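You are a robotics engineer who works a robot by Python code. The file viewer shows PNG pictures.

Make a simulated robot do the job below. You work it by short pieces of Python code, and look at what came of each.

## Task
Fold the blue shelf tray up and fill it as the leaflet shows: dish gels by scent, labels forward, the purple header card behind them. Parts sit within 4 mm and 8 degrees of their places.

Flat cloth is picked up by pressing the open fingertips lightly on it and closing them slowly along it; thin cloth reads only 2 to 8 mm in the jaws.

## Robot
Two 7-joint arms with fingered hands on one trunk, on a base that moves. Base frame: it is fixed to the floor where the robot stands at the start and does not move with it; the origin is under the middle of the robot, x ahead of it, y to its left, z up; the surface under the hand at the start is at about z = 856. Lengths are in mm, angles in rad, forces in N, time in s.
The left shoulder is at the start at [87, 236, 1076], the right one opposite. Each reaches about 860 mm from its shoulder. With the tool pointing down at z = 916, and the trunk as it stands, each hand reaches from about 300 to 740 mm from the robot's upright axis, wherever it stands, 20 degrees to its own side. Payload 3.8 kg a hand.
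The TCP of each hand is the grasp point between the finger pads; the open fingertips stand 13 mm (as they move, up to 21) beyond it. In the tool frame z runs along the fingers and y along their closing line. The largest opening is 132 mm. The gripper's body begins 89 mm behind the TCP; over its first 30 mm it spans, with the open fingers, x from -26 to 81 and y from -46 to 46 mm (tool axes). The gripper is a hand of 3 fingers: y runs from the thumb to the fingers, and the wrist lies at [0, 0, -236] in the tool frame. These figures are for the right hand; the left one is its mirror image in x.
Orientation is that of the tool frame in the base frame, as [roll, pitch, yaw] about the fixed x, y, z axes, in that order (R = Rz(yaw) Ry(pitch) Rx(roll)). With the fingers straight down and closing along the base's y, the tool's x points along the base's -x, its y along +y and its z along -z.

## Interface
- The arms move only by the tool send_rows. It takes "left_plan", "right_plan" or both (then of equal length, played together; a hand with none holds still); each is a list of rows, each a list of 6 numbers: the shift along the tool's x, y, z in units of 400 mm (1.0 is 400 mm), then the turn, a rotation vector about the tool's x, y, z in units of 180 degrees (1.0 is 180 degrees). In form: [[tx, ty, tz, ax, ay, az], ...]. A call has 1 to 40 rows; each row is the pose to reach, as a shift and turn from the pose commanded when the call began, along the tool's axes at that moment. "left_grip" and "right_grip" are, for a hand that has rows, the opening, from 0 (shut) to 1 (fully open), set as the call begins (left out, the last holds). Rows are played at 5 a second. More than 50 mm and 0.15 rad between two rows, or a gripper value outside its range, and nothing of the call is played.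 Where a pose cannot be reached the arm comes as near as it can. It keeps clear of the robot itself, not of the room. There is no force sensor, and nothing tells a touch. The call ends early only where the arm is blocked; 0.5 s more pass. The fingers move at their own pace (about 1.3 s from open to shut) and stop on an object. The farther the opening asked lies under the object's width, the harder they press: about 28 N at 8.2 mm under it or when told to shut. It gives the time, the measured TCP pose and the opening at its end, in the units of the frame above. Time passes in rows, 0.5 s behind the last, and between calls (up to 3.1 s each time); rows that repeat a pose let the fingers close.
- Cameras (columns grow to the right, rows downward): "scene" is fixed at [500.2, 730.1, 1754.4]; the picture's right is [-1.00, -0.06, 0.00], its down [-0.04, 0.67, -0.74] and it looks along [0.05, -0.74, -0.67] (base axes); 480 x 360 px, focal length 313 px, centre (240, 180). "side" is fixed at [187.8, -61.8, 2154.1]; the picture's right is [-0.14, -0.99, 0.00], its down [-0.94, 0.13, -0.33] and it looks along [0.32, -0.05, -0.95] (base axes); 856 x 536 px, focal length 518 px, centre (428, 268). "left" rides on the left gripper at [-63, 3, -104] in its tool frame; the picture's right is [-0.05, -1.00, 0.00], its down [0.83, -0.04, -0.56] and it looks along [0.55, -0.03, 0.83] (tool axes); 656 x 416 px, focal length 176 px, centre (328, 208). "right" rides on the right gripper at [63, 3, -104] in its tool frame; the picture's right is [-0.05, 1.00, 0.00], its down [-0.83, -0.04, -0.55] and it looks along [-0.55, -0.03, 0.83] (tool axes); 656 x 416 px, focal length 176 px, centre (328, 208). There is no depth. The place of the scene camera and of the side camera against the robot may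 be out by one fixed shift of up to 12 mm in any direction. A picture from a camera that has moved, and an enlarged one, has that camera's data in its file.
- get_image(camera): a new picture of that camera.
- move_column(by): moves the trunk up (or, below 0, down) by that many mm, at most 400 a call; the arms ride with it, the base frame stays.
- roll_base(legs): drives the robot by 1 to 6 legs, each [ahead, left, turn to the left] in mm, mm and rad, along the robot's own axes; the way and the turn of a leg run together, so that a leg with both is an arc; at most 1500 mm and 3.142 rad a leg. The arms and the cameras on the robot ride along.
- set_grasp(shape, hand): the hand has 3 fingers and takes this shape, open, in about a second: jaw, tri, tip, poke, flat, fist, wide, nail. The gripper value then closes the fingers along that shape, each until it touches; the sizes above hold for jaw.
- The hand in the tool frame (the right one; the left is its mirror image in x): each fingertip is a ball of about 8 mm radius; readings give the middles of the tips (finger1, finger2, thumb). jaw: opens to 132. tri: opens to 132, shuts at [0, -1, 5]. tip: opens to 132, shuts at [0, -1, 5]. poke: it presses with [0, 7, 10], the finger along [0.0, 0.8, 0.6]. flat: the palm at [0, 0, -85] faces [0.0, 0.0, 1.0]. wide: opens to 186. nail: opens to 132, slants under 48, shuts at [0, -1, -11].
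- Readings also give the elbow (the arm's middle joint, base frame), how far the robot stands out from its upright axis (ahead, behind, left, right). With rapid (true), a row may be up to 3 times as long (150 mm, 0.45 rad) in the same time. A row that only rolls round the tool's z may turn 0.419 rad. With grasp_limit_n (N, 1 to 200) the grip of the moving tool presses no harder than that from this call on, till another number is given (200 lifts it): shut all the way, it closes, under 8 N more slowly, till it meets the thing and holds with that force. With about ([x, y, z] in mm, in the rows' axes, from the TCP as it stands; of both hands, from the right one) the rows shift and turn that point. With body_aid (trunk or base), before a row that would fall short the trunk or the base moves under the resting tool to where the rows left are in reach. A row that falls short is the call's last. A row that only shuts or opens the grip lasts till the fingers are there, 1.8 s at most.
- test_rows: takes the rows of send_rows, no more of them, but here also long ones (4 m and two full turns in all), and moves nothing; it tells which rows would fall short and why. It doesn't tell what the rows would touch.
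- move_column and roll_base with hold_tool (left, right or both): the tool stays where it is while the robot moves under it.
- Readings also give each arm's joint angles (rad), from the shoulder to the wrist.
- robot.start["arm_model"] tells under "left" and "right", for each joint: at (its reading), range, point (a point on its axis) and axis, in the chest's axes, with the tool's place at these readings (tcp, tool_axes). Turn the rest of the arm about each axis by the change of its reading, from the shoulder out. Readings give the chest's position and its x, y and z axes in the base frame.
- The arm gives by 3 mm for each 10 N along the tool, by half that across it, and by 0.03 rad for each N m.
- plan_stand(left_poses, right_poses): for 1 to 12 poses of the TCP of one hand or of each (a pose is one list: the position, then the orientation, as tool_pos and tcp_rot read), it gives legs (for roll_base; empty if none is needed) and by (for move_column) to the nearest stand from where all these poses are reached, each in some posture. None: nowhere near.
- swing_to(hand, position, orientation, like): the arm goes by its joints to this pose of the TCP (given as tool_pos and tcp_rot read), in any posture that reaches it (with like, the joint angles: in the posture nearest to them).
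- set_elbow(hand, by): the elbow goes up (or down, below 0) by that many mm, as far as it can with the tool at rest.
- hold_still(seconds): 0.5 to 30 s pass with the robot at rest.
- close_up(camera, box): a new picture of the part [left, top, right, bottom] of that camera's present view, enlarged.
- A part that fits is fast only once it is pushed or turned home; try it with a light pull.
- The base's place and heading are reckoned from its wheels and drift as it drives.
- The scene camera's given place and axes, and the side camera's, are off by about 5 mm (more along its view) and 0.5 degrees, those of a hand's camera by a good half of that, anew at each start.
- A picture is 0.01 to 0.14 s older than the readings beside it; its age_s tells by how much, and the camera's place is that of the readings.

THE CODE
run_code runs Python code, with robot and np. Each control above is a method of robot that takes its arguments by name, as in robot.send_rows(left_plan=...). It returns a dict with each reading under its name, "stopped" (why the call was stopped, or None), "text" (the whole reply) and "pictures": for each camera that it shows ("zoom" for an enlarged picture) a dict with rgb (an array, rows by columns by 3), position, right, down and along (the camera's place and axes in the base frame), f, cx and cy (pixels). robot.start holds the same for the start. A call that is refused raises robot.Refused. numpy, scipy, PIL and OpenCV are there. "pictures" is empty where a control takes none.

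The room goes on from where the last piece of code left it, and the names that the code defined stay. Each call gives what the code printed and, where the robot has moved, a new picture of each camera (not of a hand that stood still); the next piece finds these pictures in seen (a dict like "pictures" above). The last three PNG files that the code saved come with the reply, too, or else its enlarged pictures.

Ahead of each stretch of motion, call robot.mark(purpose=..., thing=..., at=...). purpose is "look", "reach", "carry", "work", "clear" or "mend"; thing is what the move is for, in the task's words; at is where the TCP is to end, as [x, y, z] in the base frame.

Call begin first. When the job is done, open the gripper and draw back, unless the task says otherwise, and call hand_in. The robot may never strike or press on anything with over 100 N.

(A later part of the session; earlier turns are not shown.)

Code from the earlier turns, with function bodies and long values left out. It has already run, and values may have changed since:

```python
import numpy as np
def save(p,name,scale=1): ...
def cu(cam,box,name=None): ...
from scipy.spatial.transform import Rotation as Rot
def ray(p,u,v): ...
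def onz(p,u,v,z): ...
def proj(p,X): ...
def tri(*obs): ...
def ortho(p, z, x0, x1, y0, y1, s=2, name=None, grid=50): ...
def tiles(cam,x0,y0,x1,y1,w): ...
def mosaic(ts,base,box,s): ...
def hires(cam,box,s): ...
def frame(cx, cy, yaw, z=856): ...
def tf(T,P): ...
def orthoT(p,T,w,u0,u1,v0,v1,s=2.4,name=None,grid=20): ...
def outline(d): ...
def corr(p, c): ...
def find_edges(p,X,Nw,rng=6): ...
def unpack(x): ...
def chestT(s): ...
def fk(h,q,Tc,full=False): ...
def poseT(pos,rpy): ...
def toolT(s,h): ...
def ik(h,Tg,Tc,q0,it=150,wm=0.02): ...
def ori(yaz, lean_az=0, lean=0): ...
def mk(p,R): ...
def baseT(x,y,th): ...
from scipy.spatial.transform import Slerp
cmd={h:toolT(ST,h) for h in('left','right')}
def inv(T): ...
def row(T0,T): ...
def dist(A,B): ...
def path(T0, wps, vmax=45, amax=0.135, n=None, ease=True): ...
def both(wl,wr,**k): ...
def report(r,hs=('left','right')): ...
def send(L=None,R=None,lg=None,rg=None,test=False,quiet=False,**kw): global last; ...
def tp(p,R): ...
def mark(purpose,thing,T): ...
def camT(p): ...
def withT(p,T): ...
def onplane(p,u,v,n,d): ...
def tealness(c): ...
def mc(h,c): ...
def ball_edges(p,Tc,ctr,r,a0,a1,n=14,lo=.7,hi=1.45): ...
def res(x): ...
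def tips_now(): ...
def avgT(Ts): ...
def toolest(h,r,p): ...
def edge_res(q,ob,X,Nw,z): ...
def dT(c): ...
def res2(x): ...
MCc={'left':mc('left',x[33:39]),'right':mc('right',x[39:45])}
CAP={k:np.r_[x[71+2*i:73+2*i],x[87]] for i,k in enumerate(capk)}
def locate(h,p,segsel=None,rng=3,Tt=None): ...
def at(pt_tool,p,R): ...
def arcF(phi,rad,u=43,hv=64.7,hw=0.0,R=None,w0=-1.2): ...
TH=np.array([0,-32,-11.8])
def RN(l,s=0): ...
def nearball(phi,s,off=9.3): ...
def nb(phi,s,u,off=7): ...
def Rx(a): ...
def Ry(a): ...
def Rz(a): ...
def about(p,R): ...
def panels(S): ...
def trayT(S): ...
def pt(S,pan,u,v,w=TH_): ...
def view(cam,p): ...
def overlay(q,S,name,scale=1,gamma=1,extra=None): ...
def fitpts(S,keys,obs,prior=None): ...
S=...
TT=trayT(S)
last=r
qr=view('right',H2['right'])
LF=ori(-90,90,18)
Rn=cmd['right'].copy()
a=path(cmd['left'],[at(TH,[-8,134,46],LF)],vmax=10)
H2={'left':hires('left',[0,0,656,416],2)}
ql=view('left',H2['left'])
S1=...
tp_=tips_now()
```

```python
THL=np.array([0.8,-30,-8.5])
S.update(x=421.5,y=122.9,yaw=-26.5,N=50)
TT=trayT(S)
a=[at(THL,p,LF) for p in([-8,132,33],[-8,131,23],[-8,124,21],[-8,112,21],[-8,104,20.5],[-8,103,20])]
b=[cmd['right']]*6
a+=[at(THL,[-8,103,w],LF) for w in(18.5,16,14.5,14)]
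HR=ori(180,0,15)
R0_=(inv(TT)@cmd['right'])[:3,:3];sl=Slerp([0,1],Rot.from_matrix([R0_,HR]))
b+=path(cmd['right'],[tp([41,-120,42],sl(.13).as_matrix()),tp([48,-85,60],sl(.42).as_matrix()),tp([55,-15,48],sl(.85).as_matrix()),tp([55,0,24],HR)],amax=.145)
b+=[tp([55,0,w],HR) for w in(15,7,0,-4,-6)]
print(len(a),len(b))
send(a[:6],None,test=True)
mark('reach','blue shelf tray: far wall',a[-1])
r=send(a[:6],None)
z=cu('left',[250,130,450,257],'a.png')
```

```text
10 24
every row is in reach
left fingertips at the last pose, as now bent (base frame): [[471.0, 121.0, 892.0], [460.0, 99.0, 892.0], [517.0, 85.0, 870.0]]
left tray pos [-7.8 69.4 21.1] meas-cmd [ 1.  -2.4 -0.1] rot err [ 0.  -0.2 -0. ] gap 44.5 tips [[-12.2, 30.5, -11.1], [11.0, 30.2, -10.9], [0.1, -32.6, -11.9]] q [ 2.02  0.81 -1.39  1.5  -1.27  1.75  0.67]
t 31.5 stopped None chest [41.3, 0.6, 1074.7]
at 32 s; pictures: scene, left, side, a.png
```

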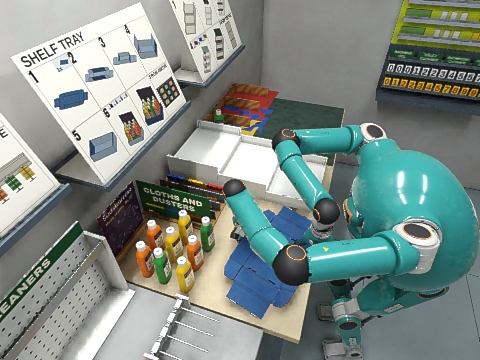

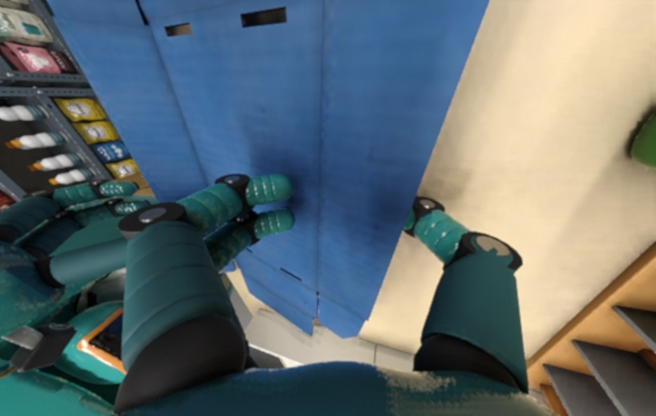

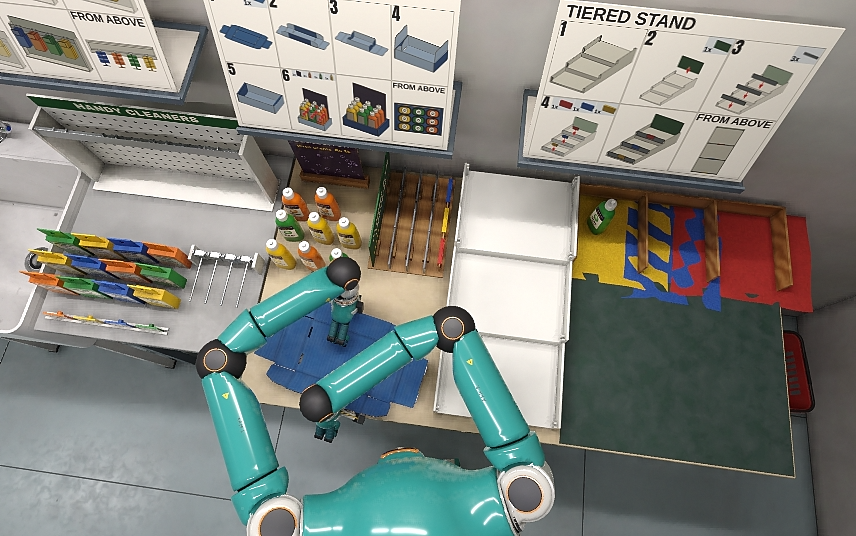

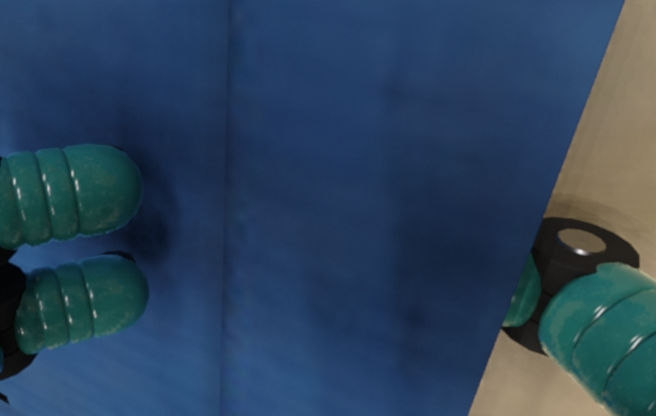

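```python
b1=path(cmd['right'],[tp([41,-121,38],sl(.08).as_matrix()),tp([44,-108,56],sl(.24).as_matrix())],amax=.145,ease=False)
a1=[at(TH,[-8,104,w],LF) for w in np.linspace(21.5,16,len(b1))]
mark('reach','blue shelf tray: hold the floor',tp([55,0,0],HR))
r=send(a1,b1,quiet=True)
b2=path(cmd['right'],[tp([52,-55,58],sl(.6).as_matrix()),tp([56,-5,38],sl(.95).as_matrix()),tp([56,0,24],HR)],amax=.145,ease=False)+[tp([56,0,w],HR) for w in(15,7,1,-3,-6)]
a2=[at(TH,[-8,103,14.5],LF)]
print(len(b1),len(b2))
r=send(a2,b2,rg=0.0)
H2={'right':hires('right',[0,0,656,416],2),'left':hires('left',[0,0,656,416],2)}
qr=view('right',H2['right']);ql=view('left',H2['left']);overlay(qr,dict(S,F=32),'a.png');overlay(ql,dict(S,F=32),'b.png')
```

```text
3 14
left tray pos [-7.2 66.4 12.2] meas-cmd [ 0.8 -2.5 -1. ] rot err [-0.4 -0.1  0.1] gap 48.0 tips [[-12.2, 30.5, -11.1], [11.0, 30.2, -10.9], [0.5, -34.0, -10.7]] q [ 1.99  0.81 -1.4   1.5  -1.28  1.74  0.67]
right tray pos [57.7  1.3 -0.7] meas-cmd [1.7 1.3 5.3] rot err [-0.1 -0.5  0.1] gap 0.0 tips [[11.5, 0.2, -12.9], [-12.3, -0.3, -13.2], [-0.1, -3.3, -16.3]] q [ 2.05  0.67 -1.41  2.02  1.45 -1.25  0.72]
t 36.0 stopped None chest [39.5, -0.5, 1078.7]
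at 37 s; pictures: scene, right, left, side, a.png, b.png
```

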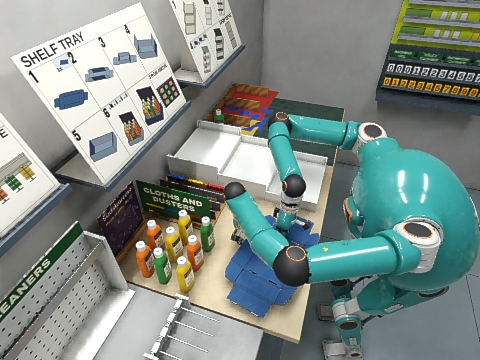

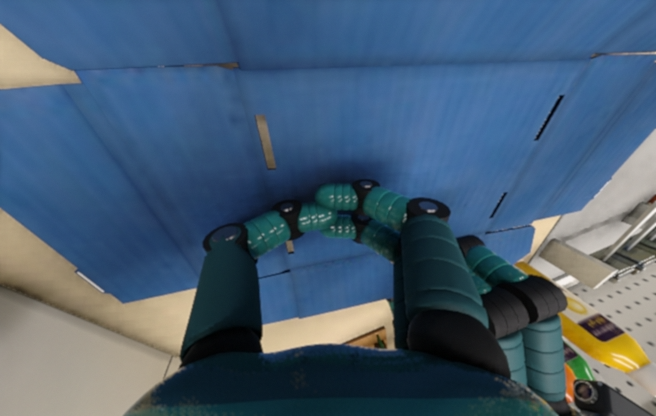

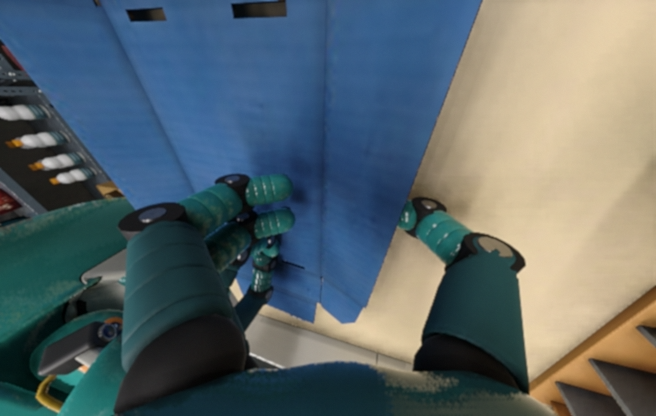

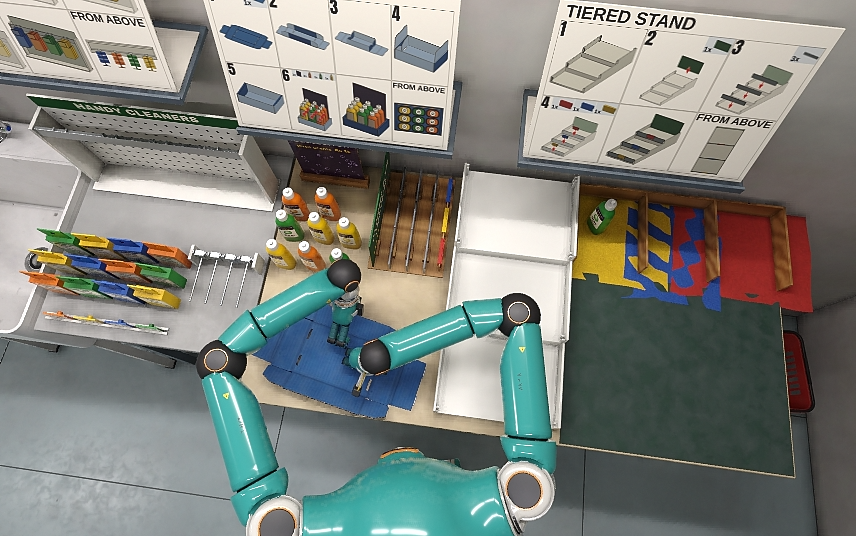

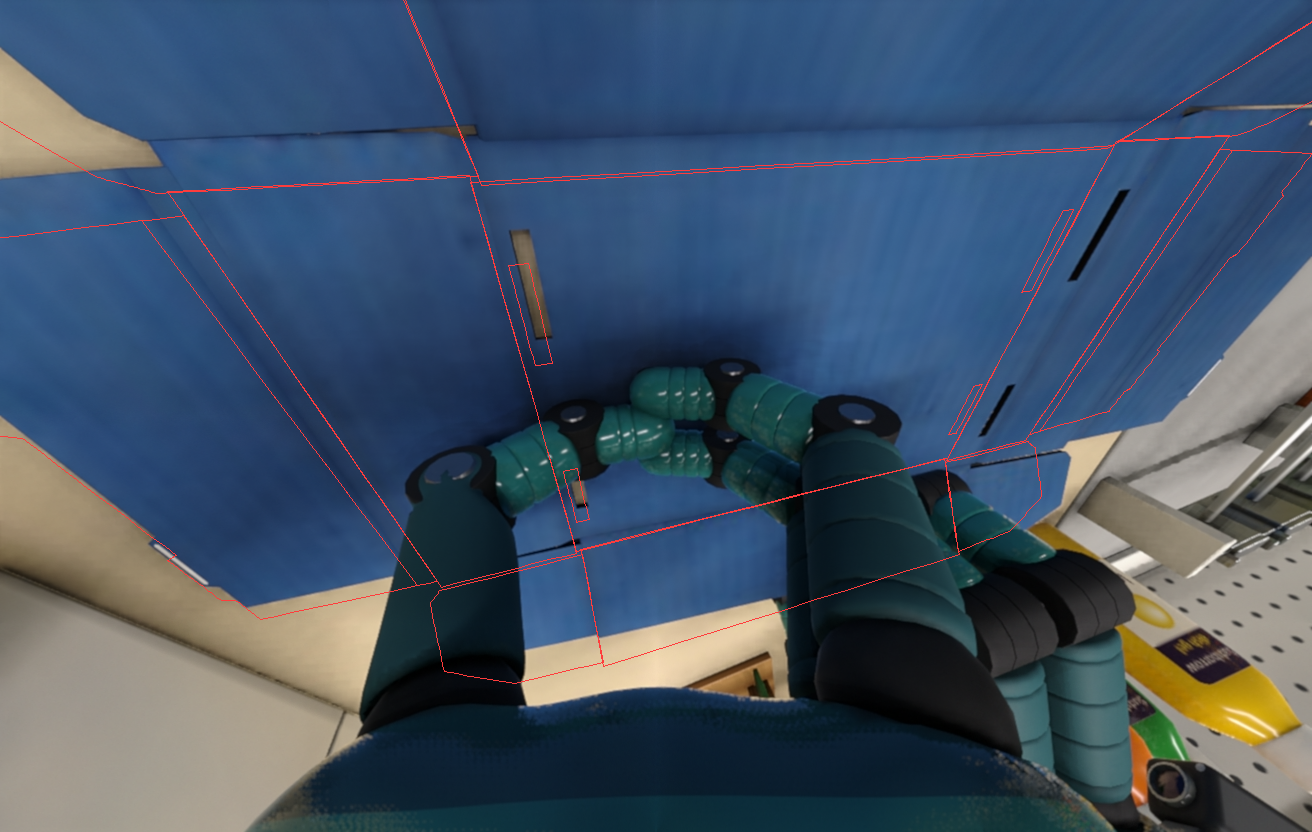

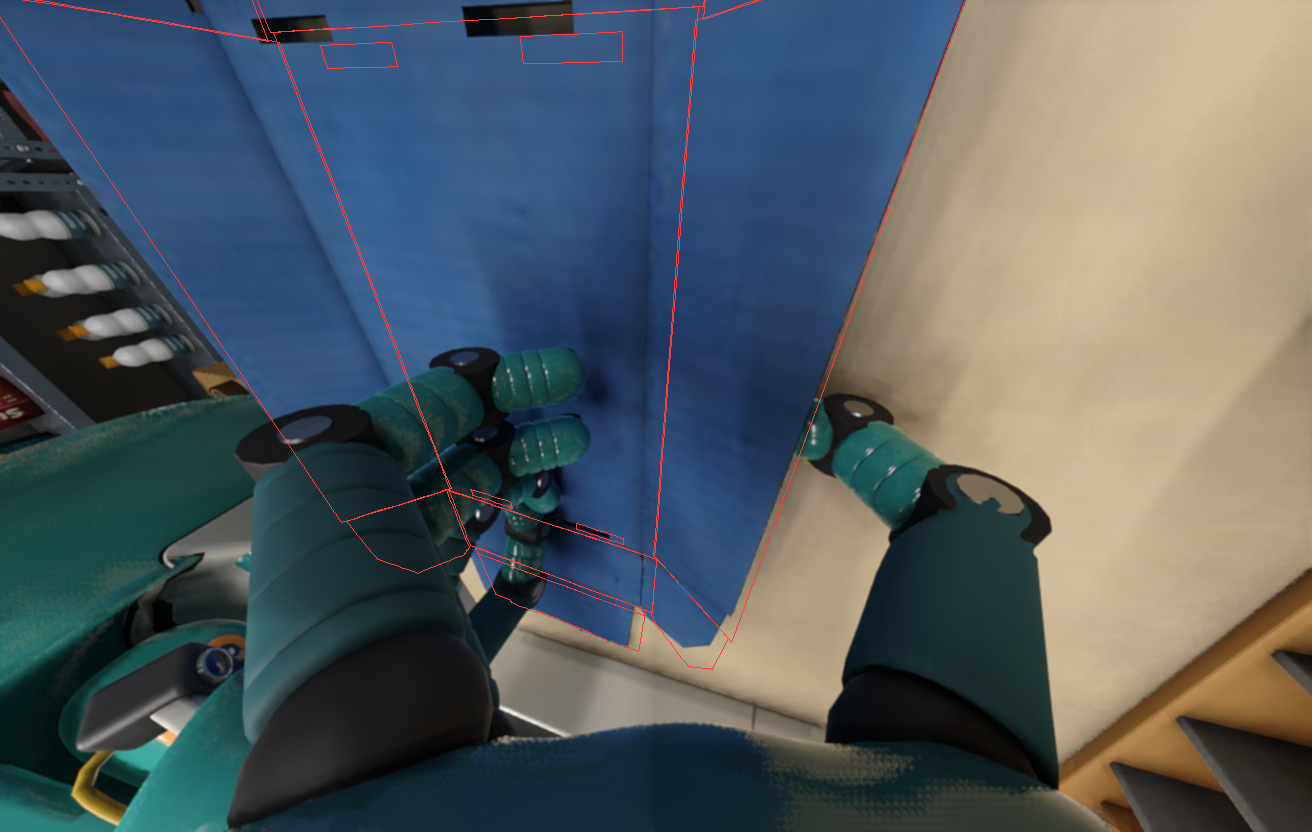

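```python
S1=fitpts(dict(S,F=20,z=855,rx=0,ry=2),['x','y','z','yaw','rx','ry','F','N'],[(qr,'base',(94.3,-48.3),(510,231)),(qr,'base',(89.4,-48.3),(527,229)),(qr,'base',(94.3,-20.8),(536,339)),(qr,'base',(-89.4,-48.3),(1119,191)),(qr,'base',(-89.4,-20.8),(1068,281)),(qr,'base',(-89.4,48.3),(979,436)),
 (qr,'R1',(151.5,-67),(149,140)),(qr,'R3',(209.2,59.8),(248,606)),
 (ql,'base',(-89.4,48.3),(573,32)),(ql,'base',(-89.4,20.8),(466,37)),(ql,'base',(-89.4,-48.3),(262,43)),(ql,'F',(95.5,118.4),(735,613)),(ql,'eRF',(156.4,100.6),(682,646)),(qr,'eLF',(-156.4,72.6),(1070,456))],prior={'N':1})
for u,v in((-97,66),(-97,-66),(97,66),(97,-66),(56,0)): print(u,v,tf(inv(TT),pt(S1,'base',u,v,0)))
Tt=toolest('left',last,H2['left'])
print('thumb in wall frame',tf(inv(trayT(S1)@panels(S1)['F'][0])@Tt,last['left_fingertips']))
overlay(qr,S1,'a.png');z=cu('scene',[205,215,325,325],'b.png')
```

```text
{'x': 416.07, 'y': 128.07, 'yaw': -27.07, 'N': 50.0, 'F': 11.01, 'z': 858.39, 'rx': 0.82, 'ry': 2.27} res [0.3 1.  1.1 0.8 0.4 1.1 1.  0.3 0.5 0.5 0.9 0.6 2.1 0.4]
-97 66 [-98.47  59.73  12.48]
-97 -66 [-99.78 -72.25  10.59]
97 66 [95.37 57.91  4.79]
97 -66 [ 94.06 -74.07   2.9 ]
56 0 [53.75 -7.69  5.47]
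thumb in wall frame [[-19.08  54.    26.13]
 [  4.11  54.58  26.71]
 [ -6.14 109.77  -6.18]]
at 37 s; pictures: a.png, b.png
```

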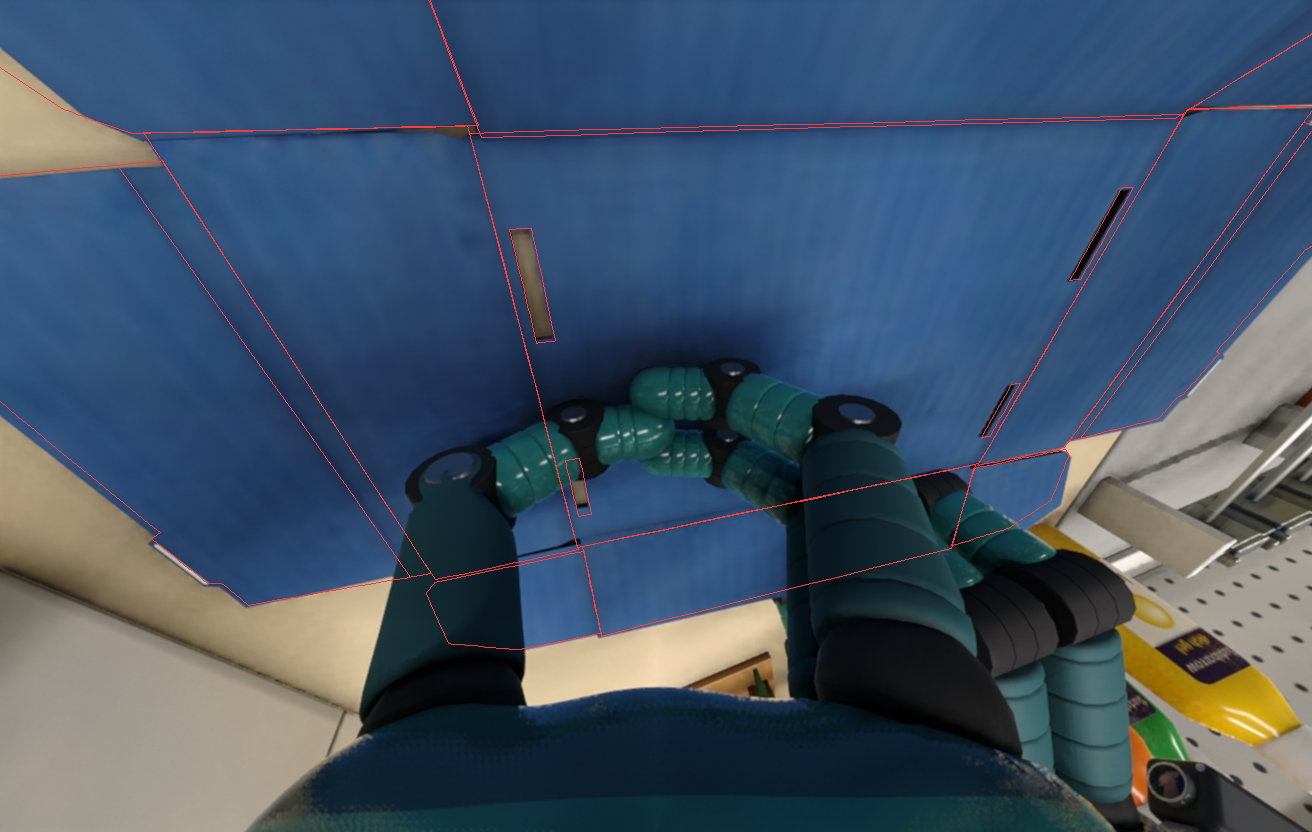

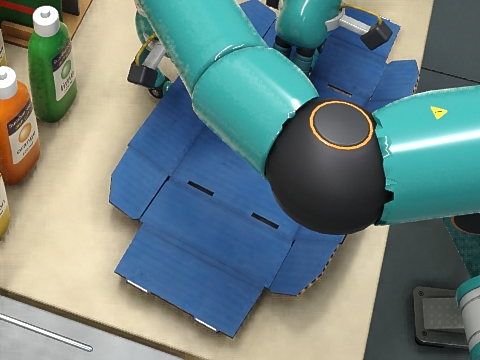

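```python
Ln=[cmd['left']@np.eye(4) for _ in range(3)];Rn=[cmd['right'].copy() for _ in range(3)]
for i in range(3):
    Ln[i][:3,3]+=TT[:3,:3]@[0,-1.3*(i+1),0];Rn[i][2,3]-=2*(i+1)
mark('work','blue shelf tray: far wall',Ln[-1])
r=send(Ln,Rn)
H2={'right':hires('right',[0,0,656,416],2),'left':hires('left',[0,0,656,416],2)}
S.update(x=416.3,y=128,yaw=-27.1,F=25)
qr=view('right',H2['right']);ql=view('left',H2['left']);overlay(qr,S,'a.png');overlay(ql,S,'b.png')
```

```text
left tray pos [-8.1 63.7 13.1] meas-cmd [-0.1 -1.3 -0.1] rot err [-0.1 -0.1  0.2] gap 48.0 tips [[-12.2, 30.5, -11.1], [11.0, 30.2, -10.9], [0.1, -32.7, -10.9]] q [ 1.99  0.82 -1.4   1.52 -1.28  1.73  0.68]
right tray pos [57.4  1.  -1.2] meas-cmd [ 1.4  1.  10.8] rot err [-0.1 -0.6  0.1] gap 0.0 tips [[12.2, 1.6, -12.4], [-11.2, 1.0, -12.7], [-0.1, -3.3, -16.3]] q [ 2.04  0.67 -1.41  2.02  1.45 -1.25  0.72]
t 37.8 stopped None chest [39.1, -0.8, 1078.7]
at 38 s; pictures: scene, side, a.png, b.png
```

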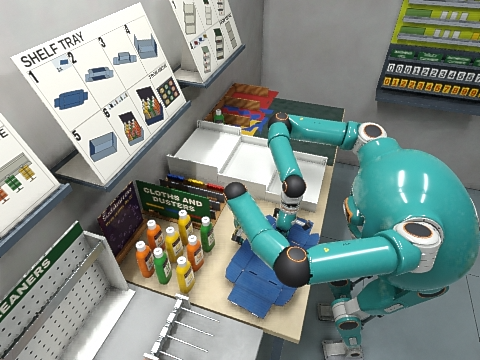

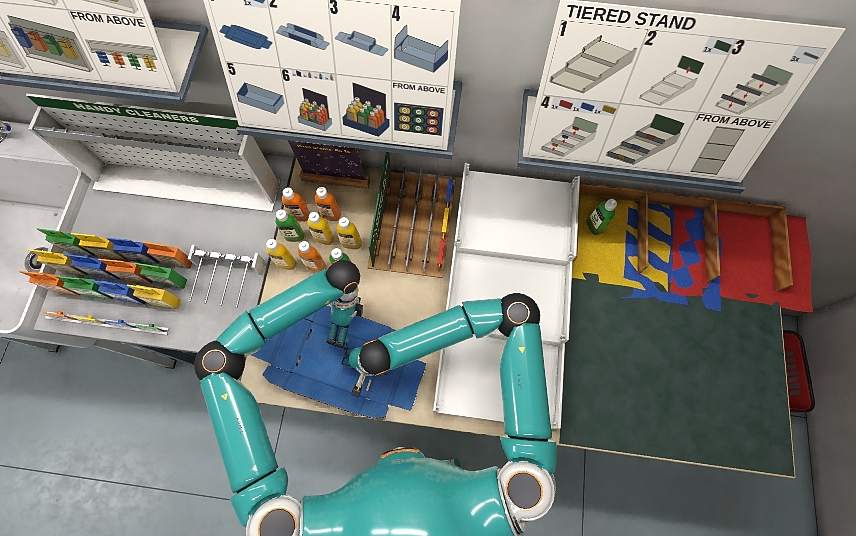

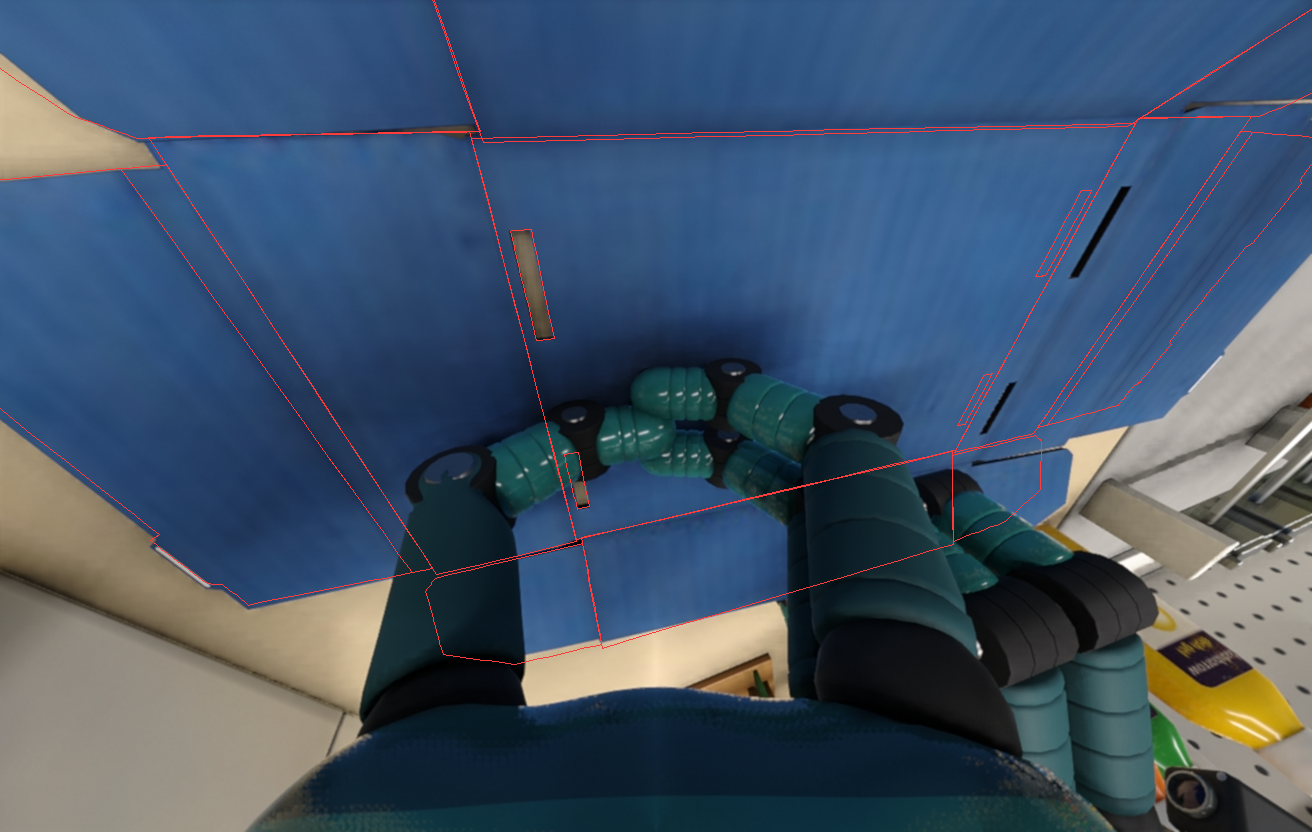

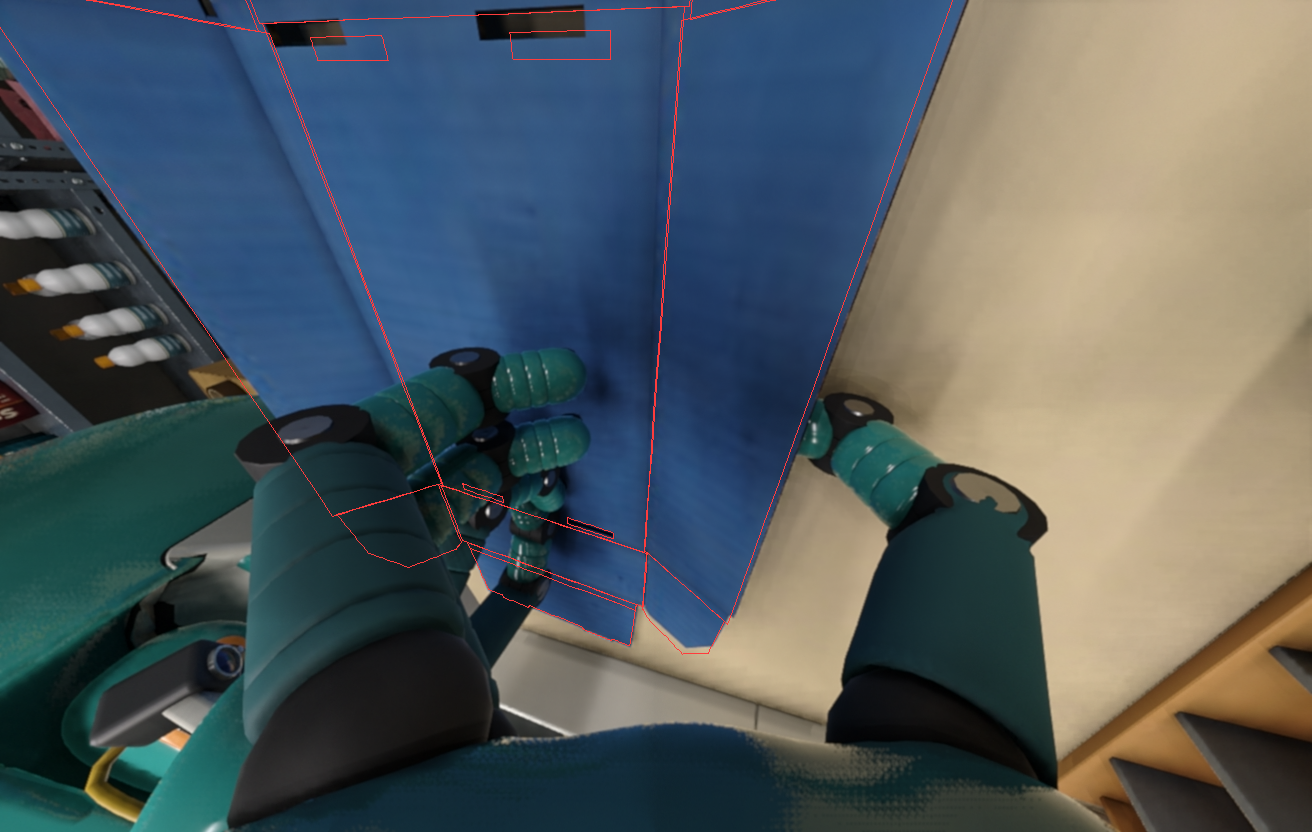

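```python
q=withT(H2['right'],MCc['right']);Tt=inv(TT)@toolest('right',last,H2['right'])
for n,uv,xx in(('f DIP',(733,369),21),('f PIP',(856,413),22),('t DIP',(573,413),10),('t PIP',(447,467),11)):
    X=onplane(q,*uv,[1,0,0],xx);print(n,X,tf(Tt,X))
print(tf(Tt,last['right_fingertips']))
S1=fitpts(dict(S,F=20,z=855,rx=0,ry=2),['x','y','z','yaw','rx','ry','F','N'],[(qr,'base',(94.3,-48.3),(511,232)),(qr,'base',(89.4,-48.3),(529,230)),(qr,'base',(94.3,-20.8),(537,340)),(qr,'base',(94.3,48.3),(579,508)),(qr,'base',(-89.4,-48.3),(1121,187)),(qr,'base',(-89.4,-20.8),(1070,278)),(qr,'base',(-89.4,48.3),(980,434)),
 (qr,'R1',(151.5,-67),(149,141)),(qr,'F',(95.5,118.4),(601,641)),
 (ql,'base',(-89.4,48.3),(586,36)),(ql,'base',(-89.4,20.8),(479,41)),(ql,'base',(-89.4,-48.3),(277,47)),(ql,'F',(95.5,118.4),(735,615)),(ql,'eRF',(156.4,100.6),(684,647)),(qr,'eLF',(-156.4,72.6),(1072,453))],prior={'N':1})
for u,v in((-97,66),(-97,-66),(97,66),(97,-66),(56,0)): print(u,v,tf(inv(TT),pt(S1,'base',u,v,0)))
z=cu('left',[200,210,330,310],'a.png')
z=cu('right',[190,150,450,300],'b.png')
```

```text
f DIP [ 21.    22.   -18.11] [ 40.85 -20.4   21.98]
f PIP [ 22.    43.16 -43.43] [ 26.67 -21.41  51.77]
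t DIP [ 10.   -24.06 -19.49] [85.77 -9.28 11.84]
t PIP [ 11.   -49.71 -42.35] [116.32 -10.17  27.6 ]
[[ 59.17 -11.56  11.36]
 [ 59.75  11.84  11.48]
 [ 64.85   0.76  13.91]]
{'x': 415.7, 'y': 128.96, 'yaw': -26.79, 'N': 50.0, 'F': 18.52, 'z': 856.52, 'rx': -0.02, 'ry': 2.54} res [0.5 0.9 0.3 1.1 0.5 0.  0.3 1.1 0.8 0.9 0.6 0.7 1.  2.  0.5]
-97 66 [-99.4  58.6  10.1]
-97 -66 [-100.07  -73.4    10.14]
97 66 [94.4  57.61  1.5 ]
97 -66 [ 93.73 -74.39   1.54]
56 0 [53.11 -8.18  3.34]
at 38 s; pictures: a.png, b.png
```

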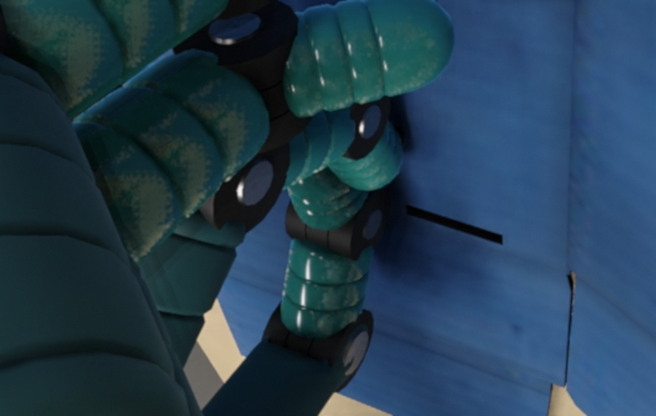

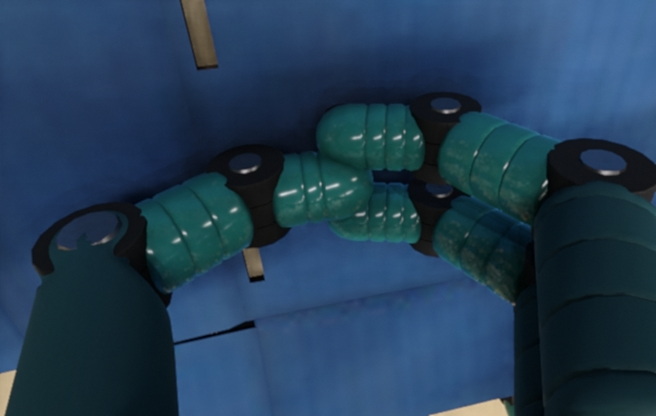

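```python
S.update(x=415.7,y=128.9,yaw=-26.8)
TT=trayT(S)
def LR(l,s): return Ry(-s)@ori(-90,90,l)
FT=np.array([0,1,-12.5])
pl=tf(inv(TT)@cmd['left'],TH);pr=tf(inv(TT)@cmd['right'],FT);print(pl,pr)
a=[at(TH,pl+np.array([-5,0,0])*t,LR(18,14*t)) for t in(.35,.7,1,1)]
b=[at(FT,pr+np.array([0,-3,0.5])*t*[1,0,1],ori(180,0,15-9*t)) for t in(.1,.4,.75,1)]
r=send(a,b)
H2={'right':hires('right',[0,0,656,416],2),'left':hires('left',[0,0,656,416],2)}
qr=view('right',H2['right']);ql=view('left',H2['left']);S['F']=28;overlay(qr,S,'a.png');overlay(ql,S,'b.png')
```

```text
[ -5.78 106.94  14.5 ] [61.01  8.19  0.33]
left tray pos [-9.9 72.4 13.1] meas-cmd [ 0.5 -0.5 -0.1] rot err [-0.   0.1  0.1] gap 47.7 tips [[-12.2, 30.5, -11.1], [11.0, 30.2, -10.9], [-0.5, -32.6, -9.2]] q [ 1.9   0.89 -1.31  1.47 -1.17  1.68  0.5 ]
right tray pos [58.4  7.4 -3.1] meas-cmd [-2.3 -0.7  8.6] rot err [0.2 0.4 0. ] gap 0.0 tips [[12.1, 0.5, -15.3], [-11.8, 0.2, -15.8], [-0.4, -2.1, -17.1]] q [ 2.08  0.58 -1.42  1.89  1.57 -1.35  0.66]
t 39.1 stopped None chest [39.4, -0.2, 1078.6]
at 39 s; pictures: scene, right, left, side, a.png, b.png
```

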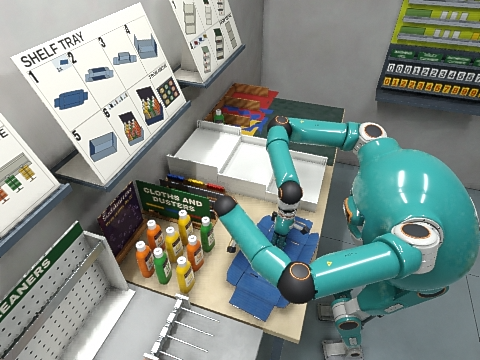

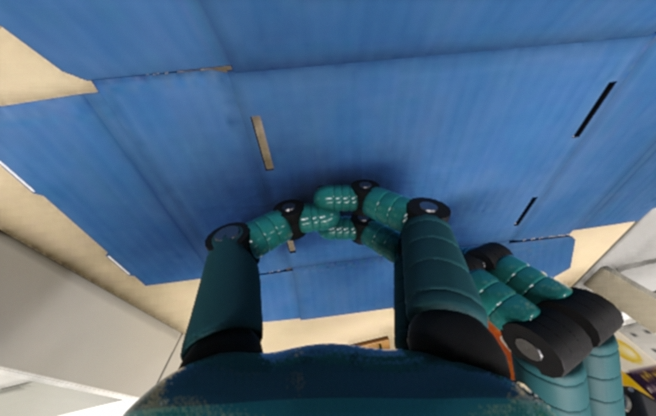

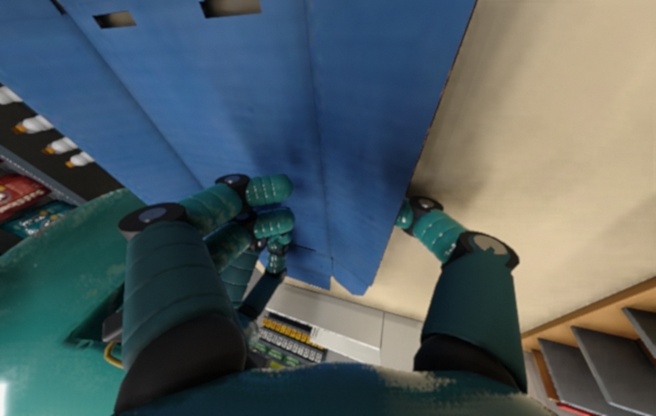

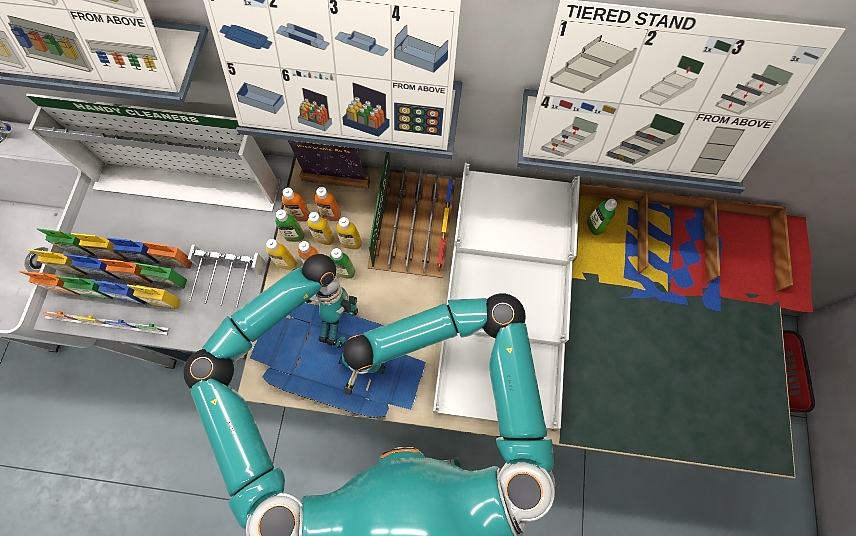

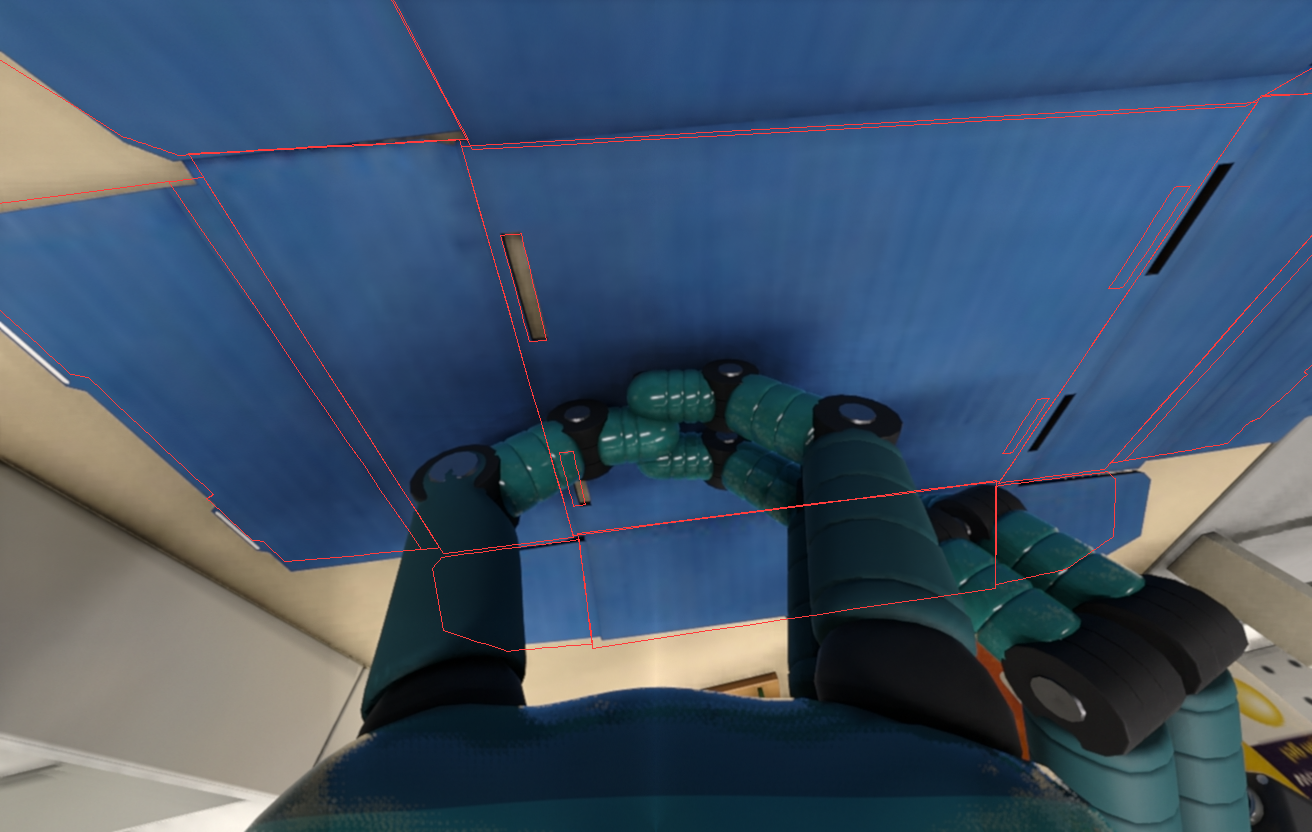

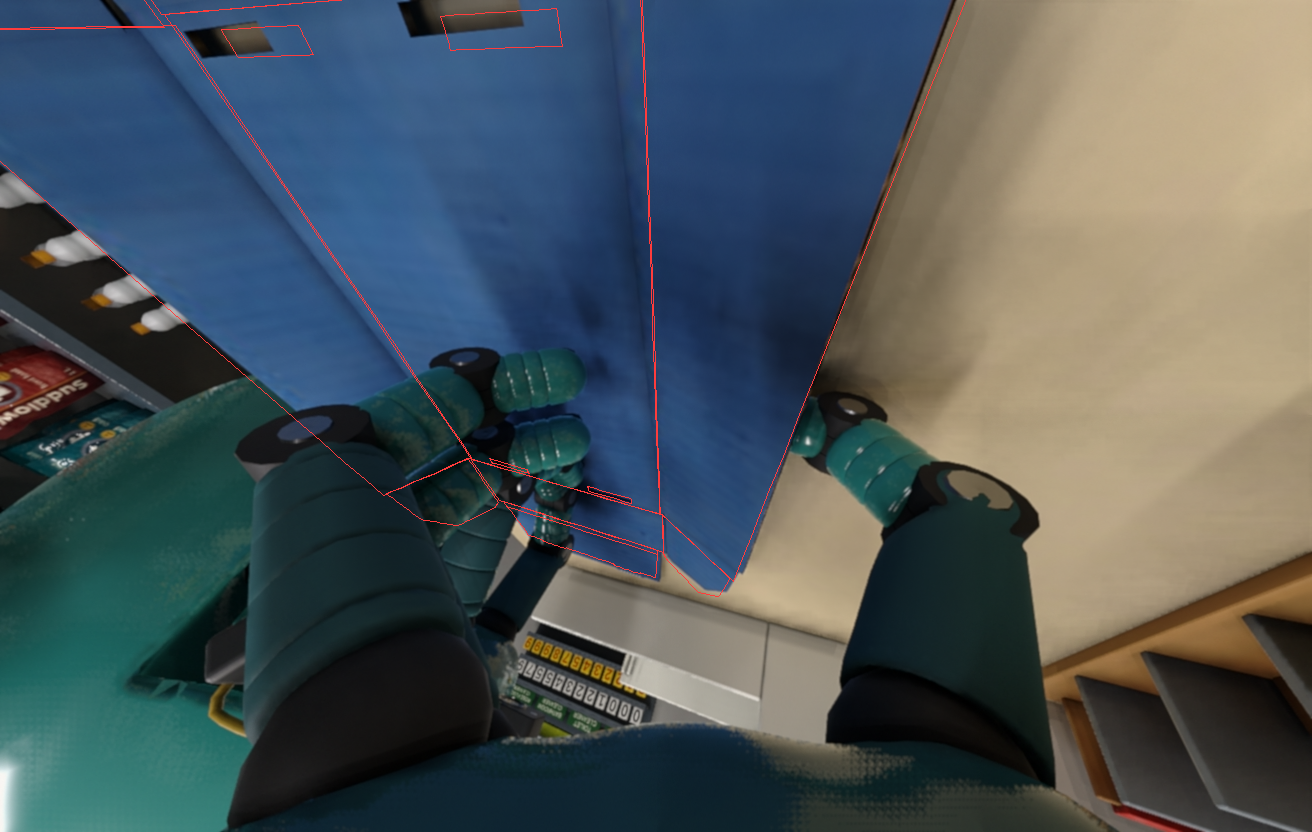

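```python
S1=fitpts(dict(S,F=20,z=855,rx=0,ry=2),['x','y','z','yaw','rx','ry','F','N'],[(qr,'base',(94.3,-48.3),(504,236)),(qr,'base',(89.4,-48.3),(522,234)),(qr,'base',(94.3,-20.8),(531,341)),(qr,'base',(94.3,48.3),(580,506)),(qr,'base',(-89.4,-48.3),(1219,164)),(qr,'base',(-89.4,-20.8),(1145,275)),(qr,'base',(-89.4,48.3),(1029,451)),
 (qr,'F',(95.5,118.4),(599,640)),
 (ql,'base',(-89.4,48.3),(523,26)),(ql,'base',(-89.4,20.8),(411,37)),(ql,'base',(-89.4,-48.3),(200,58)),(ql,'F',(95.5,118.4),(743,572)),(ql,'eRF',(156.4,100.6),(700,590)),(qr,'eLF',(-156.4,72.6),(1150,477))],prior={'N':1})
for u,v in((-97,66),(-97,-66),(97,66),(97,-66),(56,0)): print(u,v,tf(inv(TT),pt(S1,'base',u,v,0)))
Tt=toolest('left',last,H2['left'])
print('tips in wall frame',tf(inv(trayT(S1)@panels(S1)['F'][0])@Tt,last['left_fingertips']),tf(inv(TT)@Tt,last['left_fingertips']))
```

```text
{'x': 413.76, 'y': 131.75, 'yaw': -25.43, 'N': 50.0, 'F': 21.75, 'z': 854.33, 'rx': -0.07, 'ry': 1.1} res [1.  0.7 0.2 0.5 0.1 0.1 0.7 1.5 0.3 0.5 0.4 2.  2.9 0.7]
-97 66 [-100.2    60.65    5.41]
-97 -66 [-97.05 -71.31   5.57]
97 66 [93.71 65.28  1.69]
97 -66 [ 96.86 -66.68   1.85]
56 0 [54.3  -1.68  2.55]
tips in wall frame [[-23.85  60.71  29.29]
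 [ -1.37  62.53  34.74]
 [ -5.6  109.07  -8.79]] [[-26.23  47.    29.4 ]
 [ -3.65  47.21  34.71]
 [ -9.73 106.42  11.53]]
at 39 s; pictures: none, as the robot has not moved
```

```python
S.update(x=413.8,y=131.7,yaw=-25.4)
TT=trayT(S)
def fb(phi,s,u,off=7.5):
    a=np.radians(phi);return np.array([u,65.8+s*np.cos(a)+off*np.sin(a),0.8+s*np.sin(a)-off*np.cos(a)])
print(tf(inv(TT)@cmd['left'],TH))
FL=np.array([-12,30.5,-11])
a=[at(TH,[-7,109,14],LR(10,14)),at(TH,[-7,108,15],LR(2,14))]
for phi,s in((30,43),(38,42.5),(46,42),(54,42)):
    p=fb(phi,s,-7);ls=np.linspace(-30,10,161);e=[abs(tf(inv(TT)@at(TH,p,LR(l,14)),FL)[2]-9) for l in ls];l=ls[np.argmin(e)];print(phi,p,l)
    a.append(at(TH,p,LR(l,14)))
print([np.round(dist(x,y),3) for x,y in zip([cmd['left']]+a[:-1],a)])
mark('work','blue shelf tray: far wall',a[-1])
r=send(a,None)
H2={'right':hires('right',[0,0,656,416],2),'left':hires('left',[0,0,656,416],2)}
qr=view('right',H2['right']);ql=view('left',H2['left']);S['F']=54;overlay(qr,S,'a.png');overlay(ql,S,'b.png')
```

```text
[ -6.45 110.09  14.5 ]
30 [ -7.   106.79  15.8 ] -3.0
38 [ -7.   103.91  21.06] -8.0
46 [ -7.   100.37  25.8 ] -12.5
54 [-7.   96.55 30.37] -17.0
[array([5.32, 0.15]), array([3.65, 0.14]), array([2.02, 0.09]), array([3.16, 0.09]), array([3.37, 0.08]), array([3.38, 0.08])]
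left tray pos [-2.2 68.3 10.8] meas-cmd [-0.2 -1.1  0.5] rot err [-0.1  0.1 -0.1] gap 45.1 tips [[-12.6, 28.4, -11.9], [12.4, 28.1, -11.4], [0.2, -32.2, -11.0]] q [ 1.76  1.25 -1.22  2.12 -1.61  1.13  0.88]
t 40.8 stopped None chest [39.6, -0.2, 1078.6]
at 41 s; pictures: scene, left, side, a.png, b.png
```

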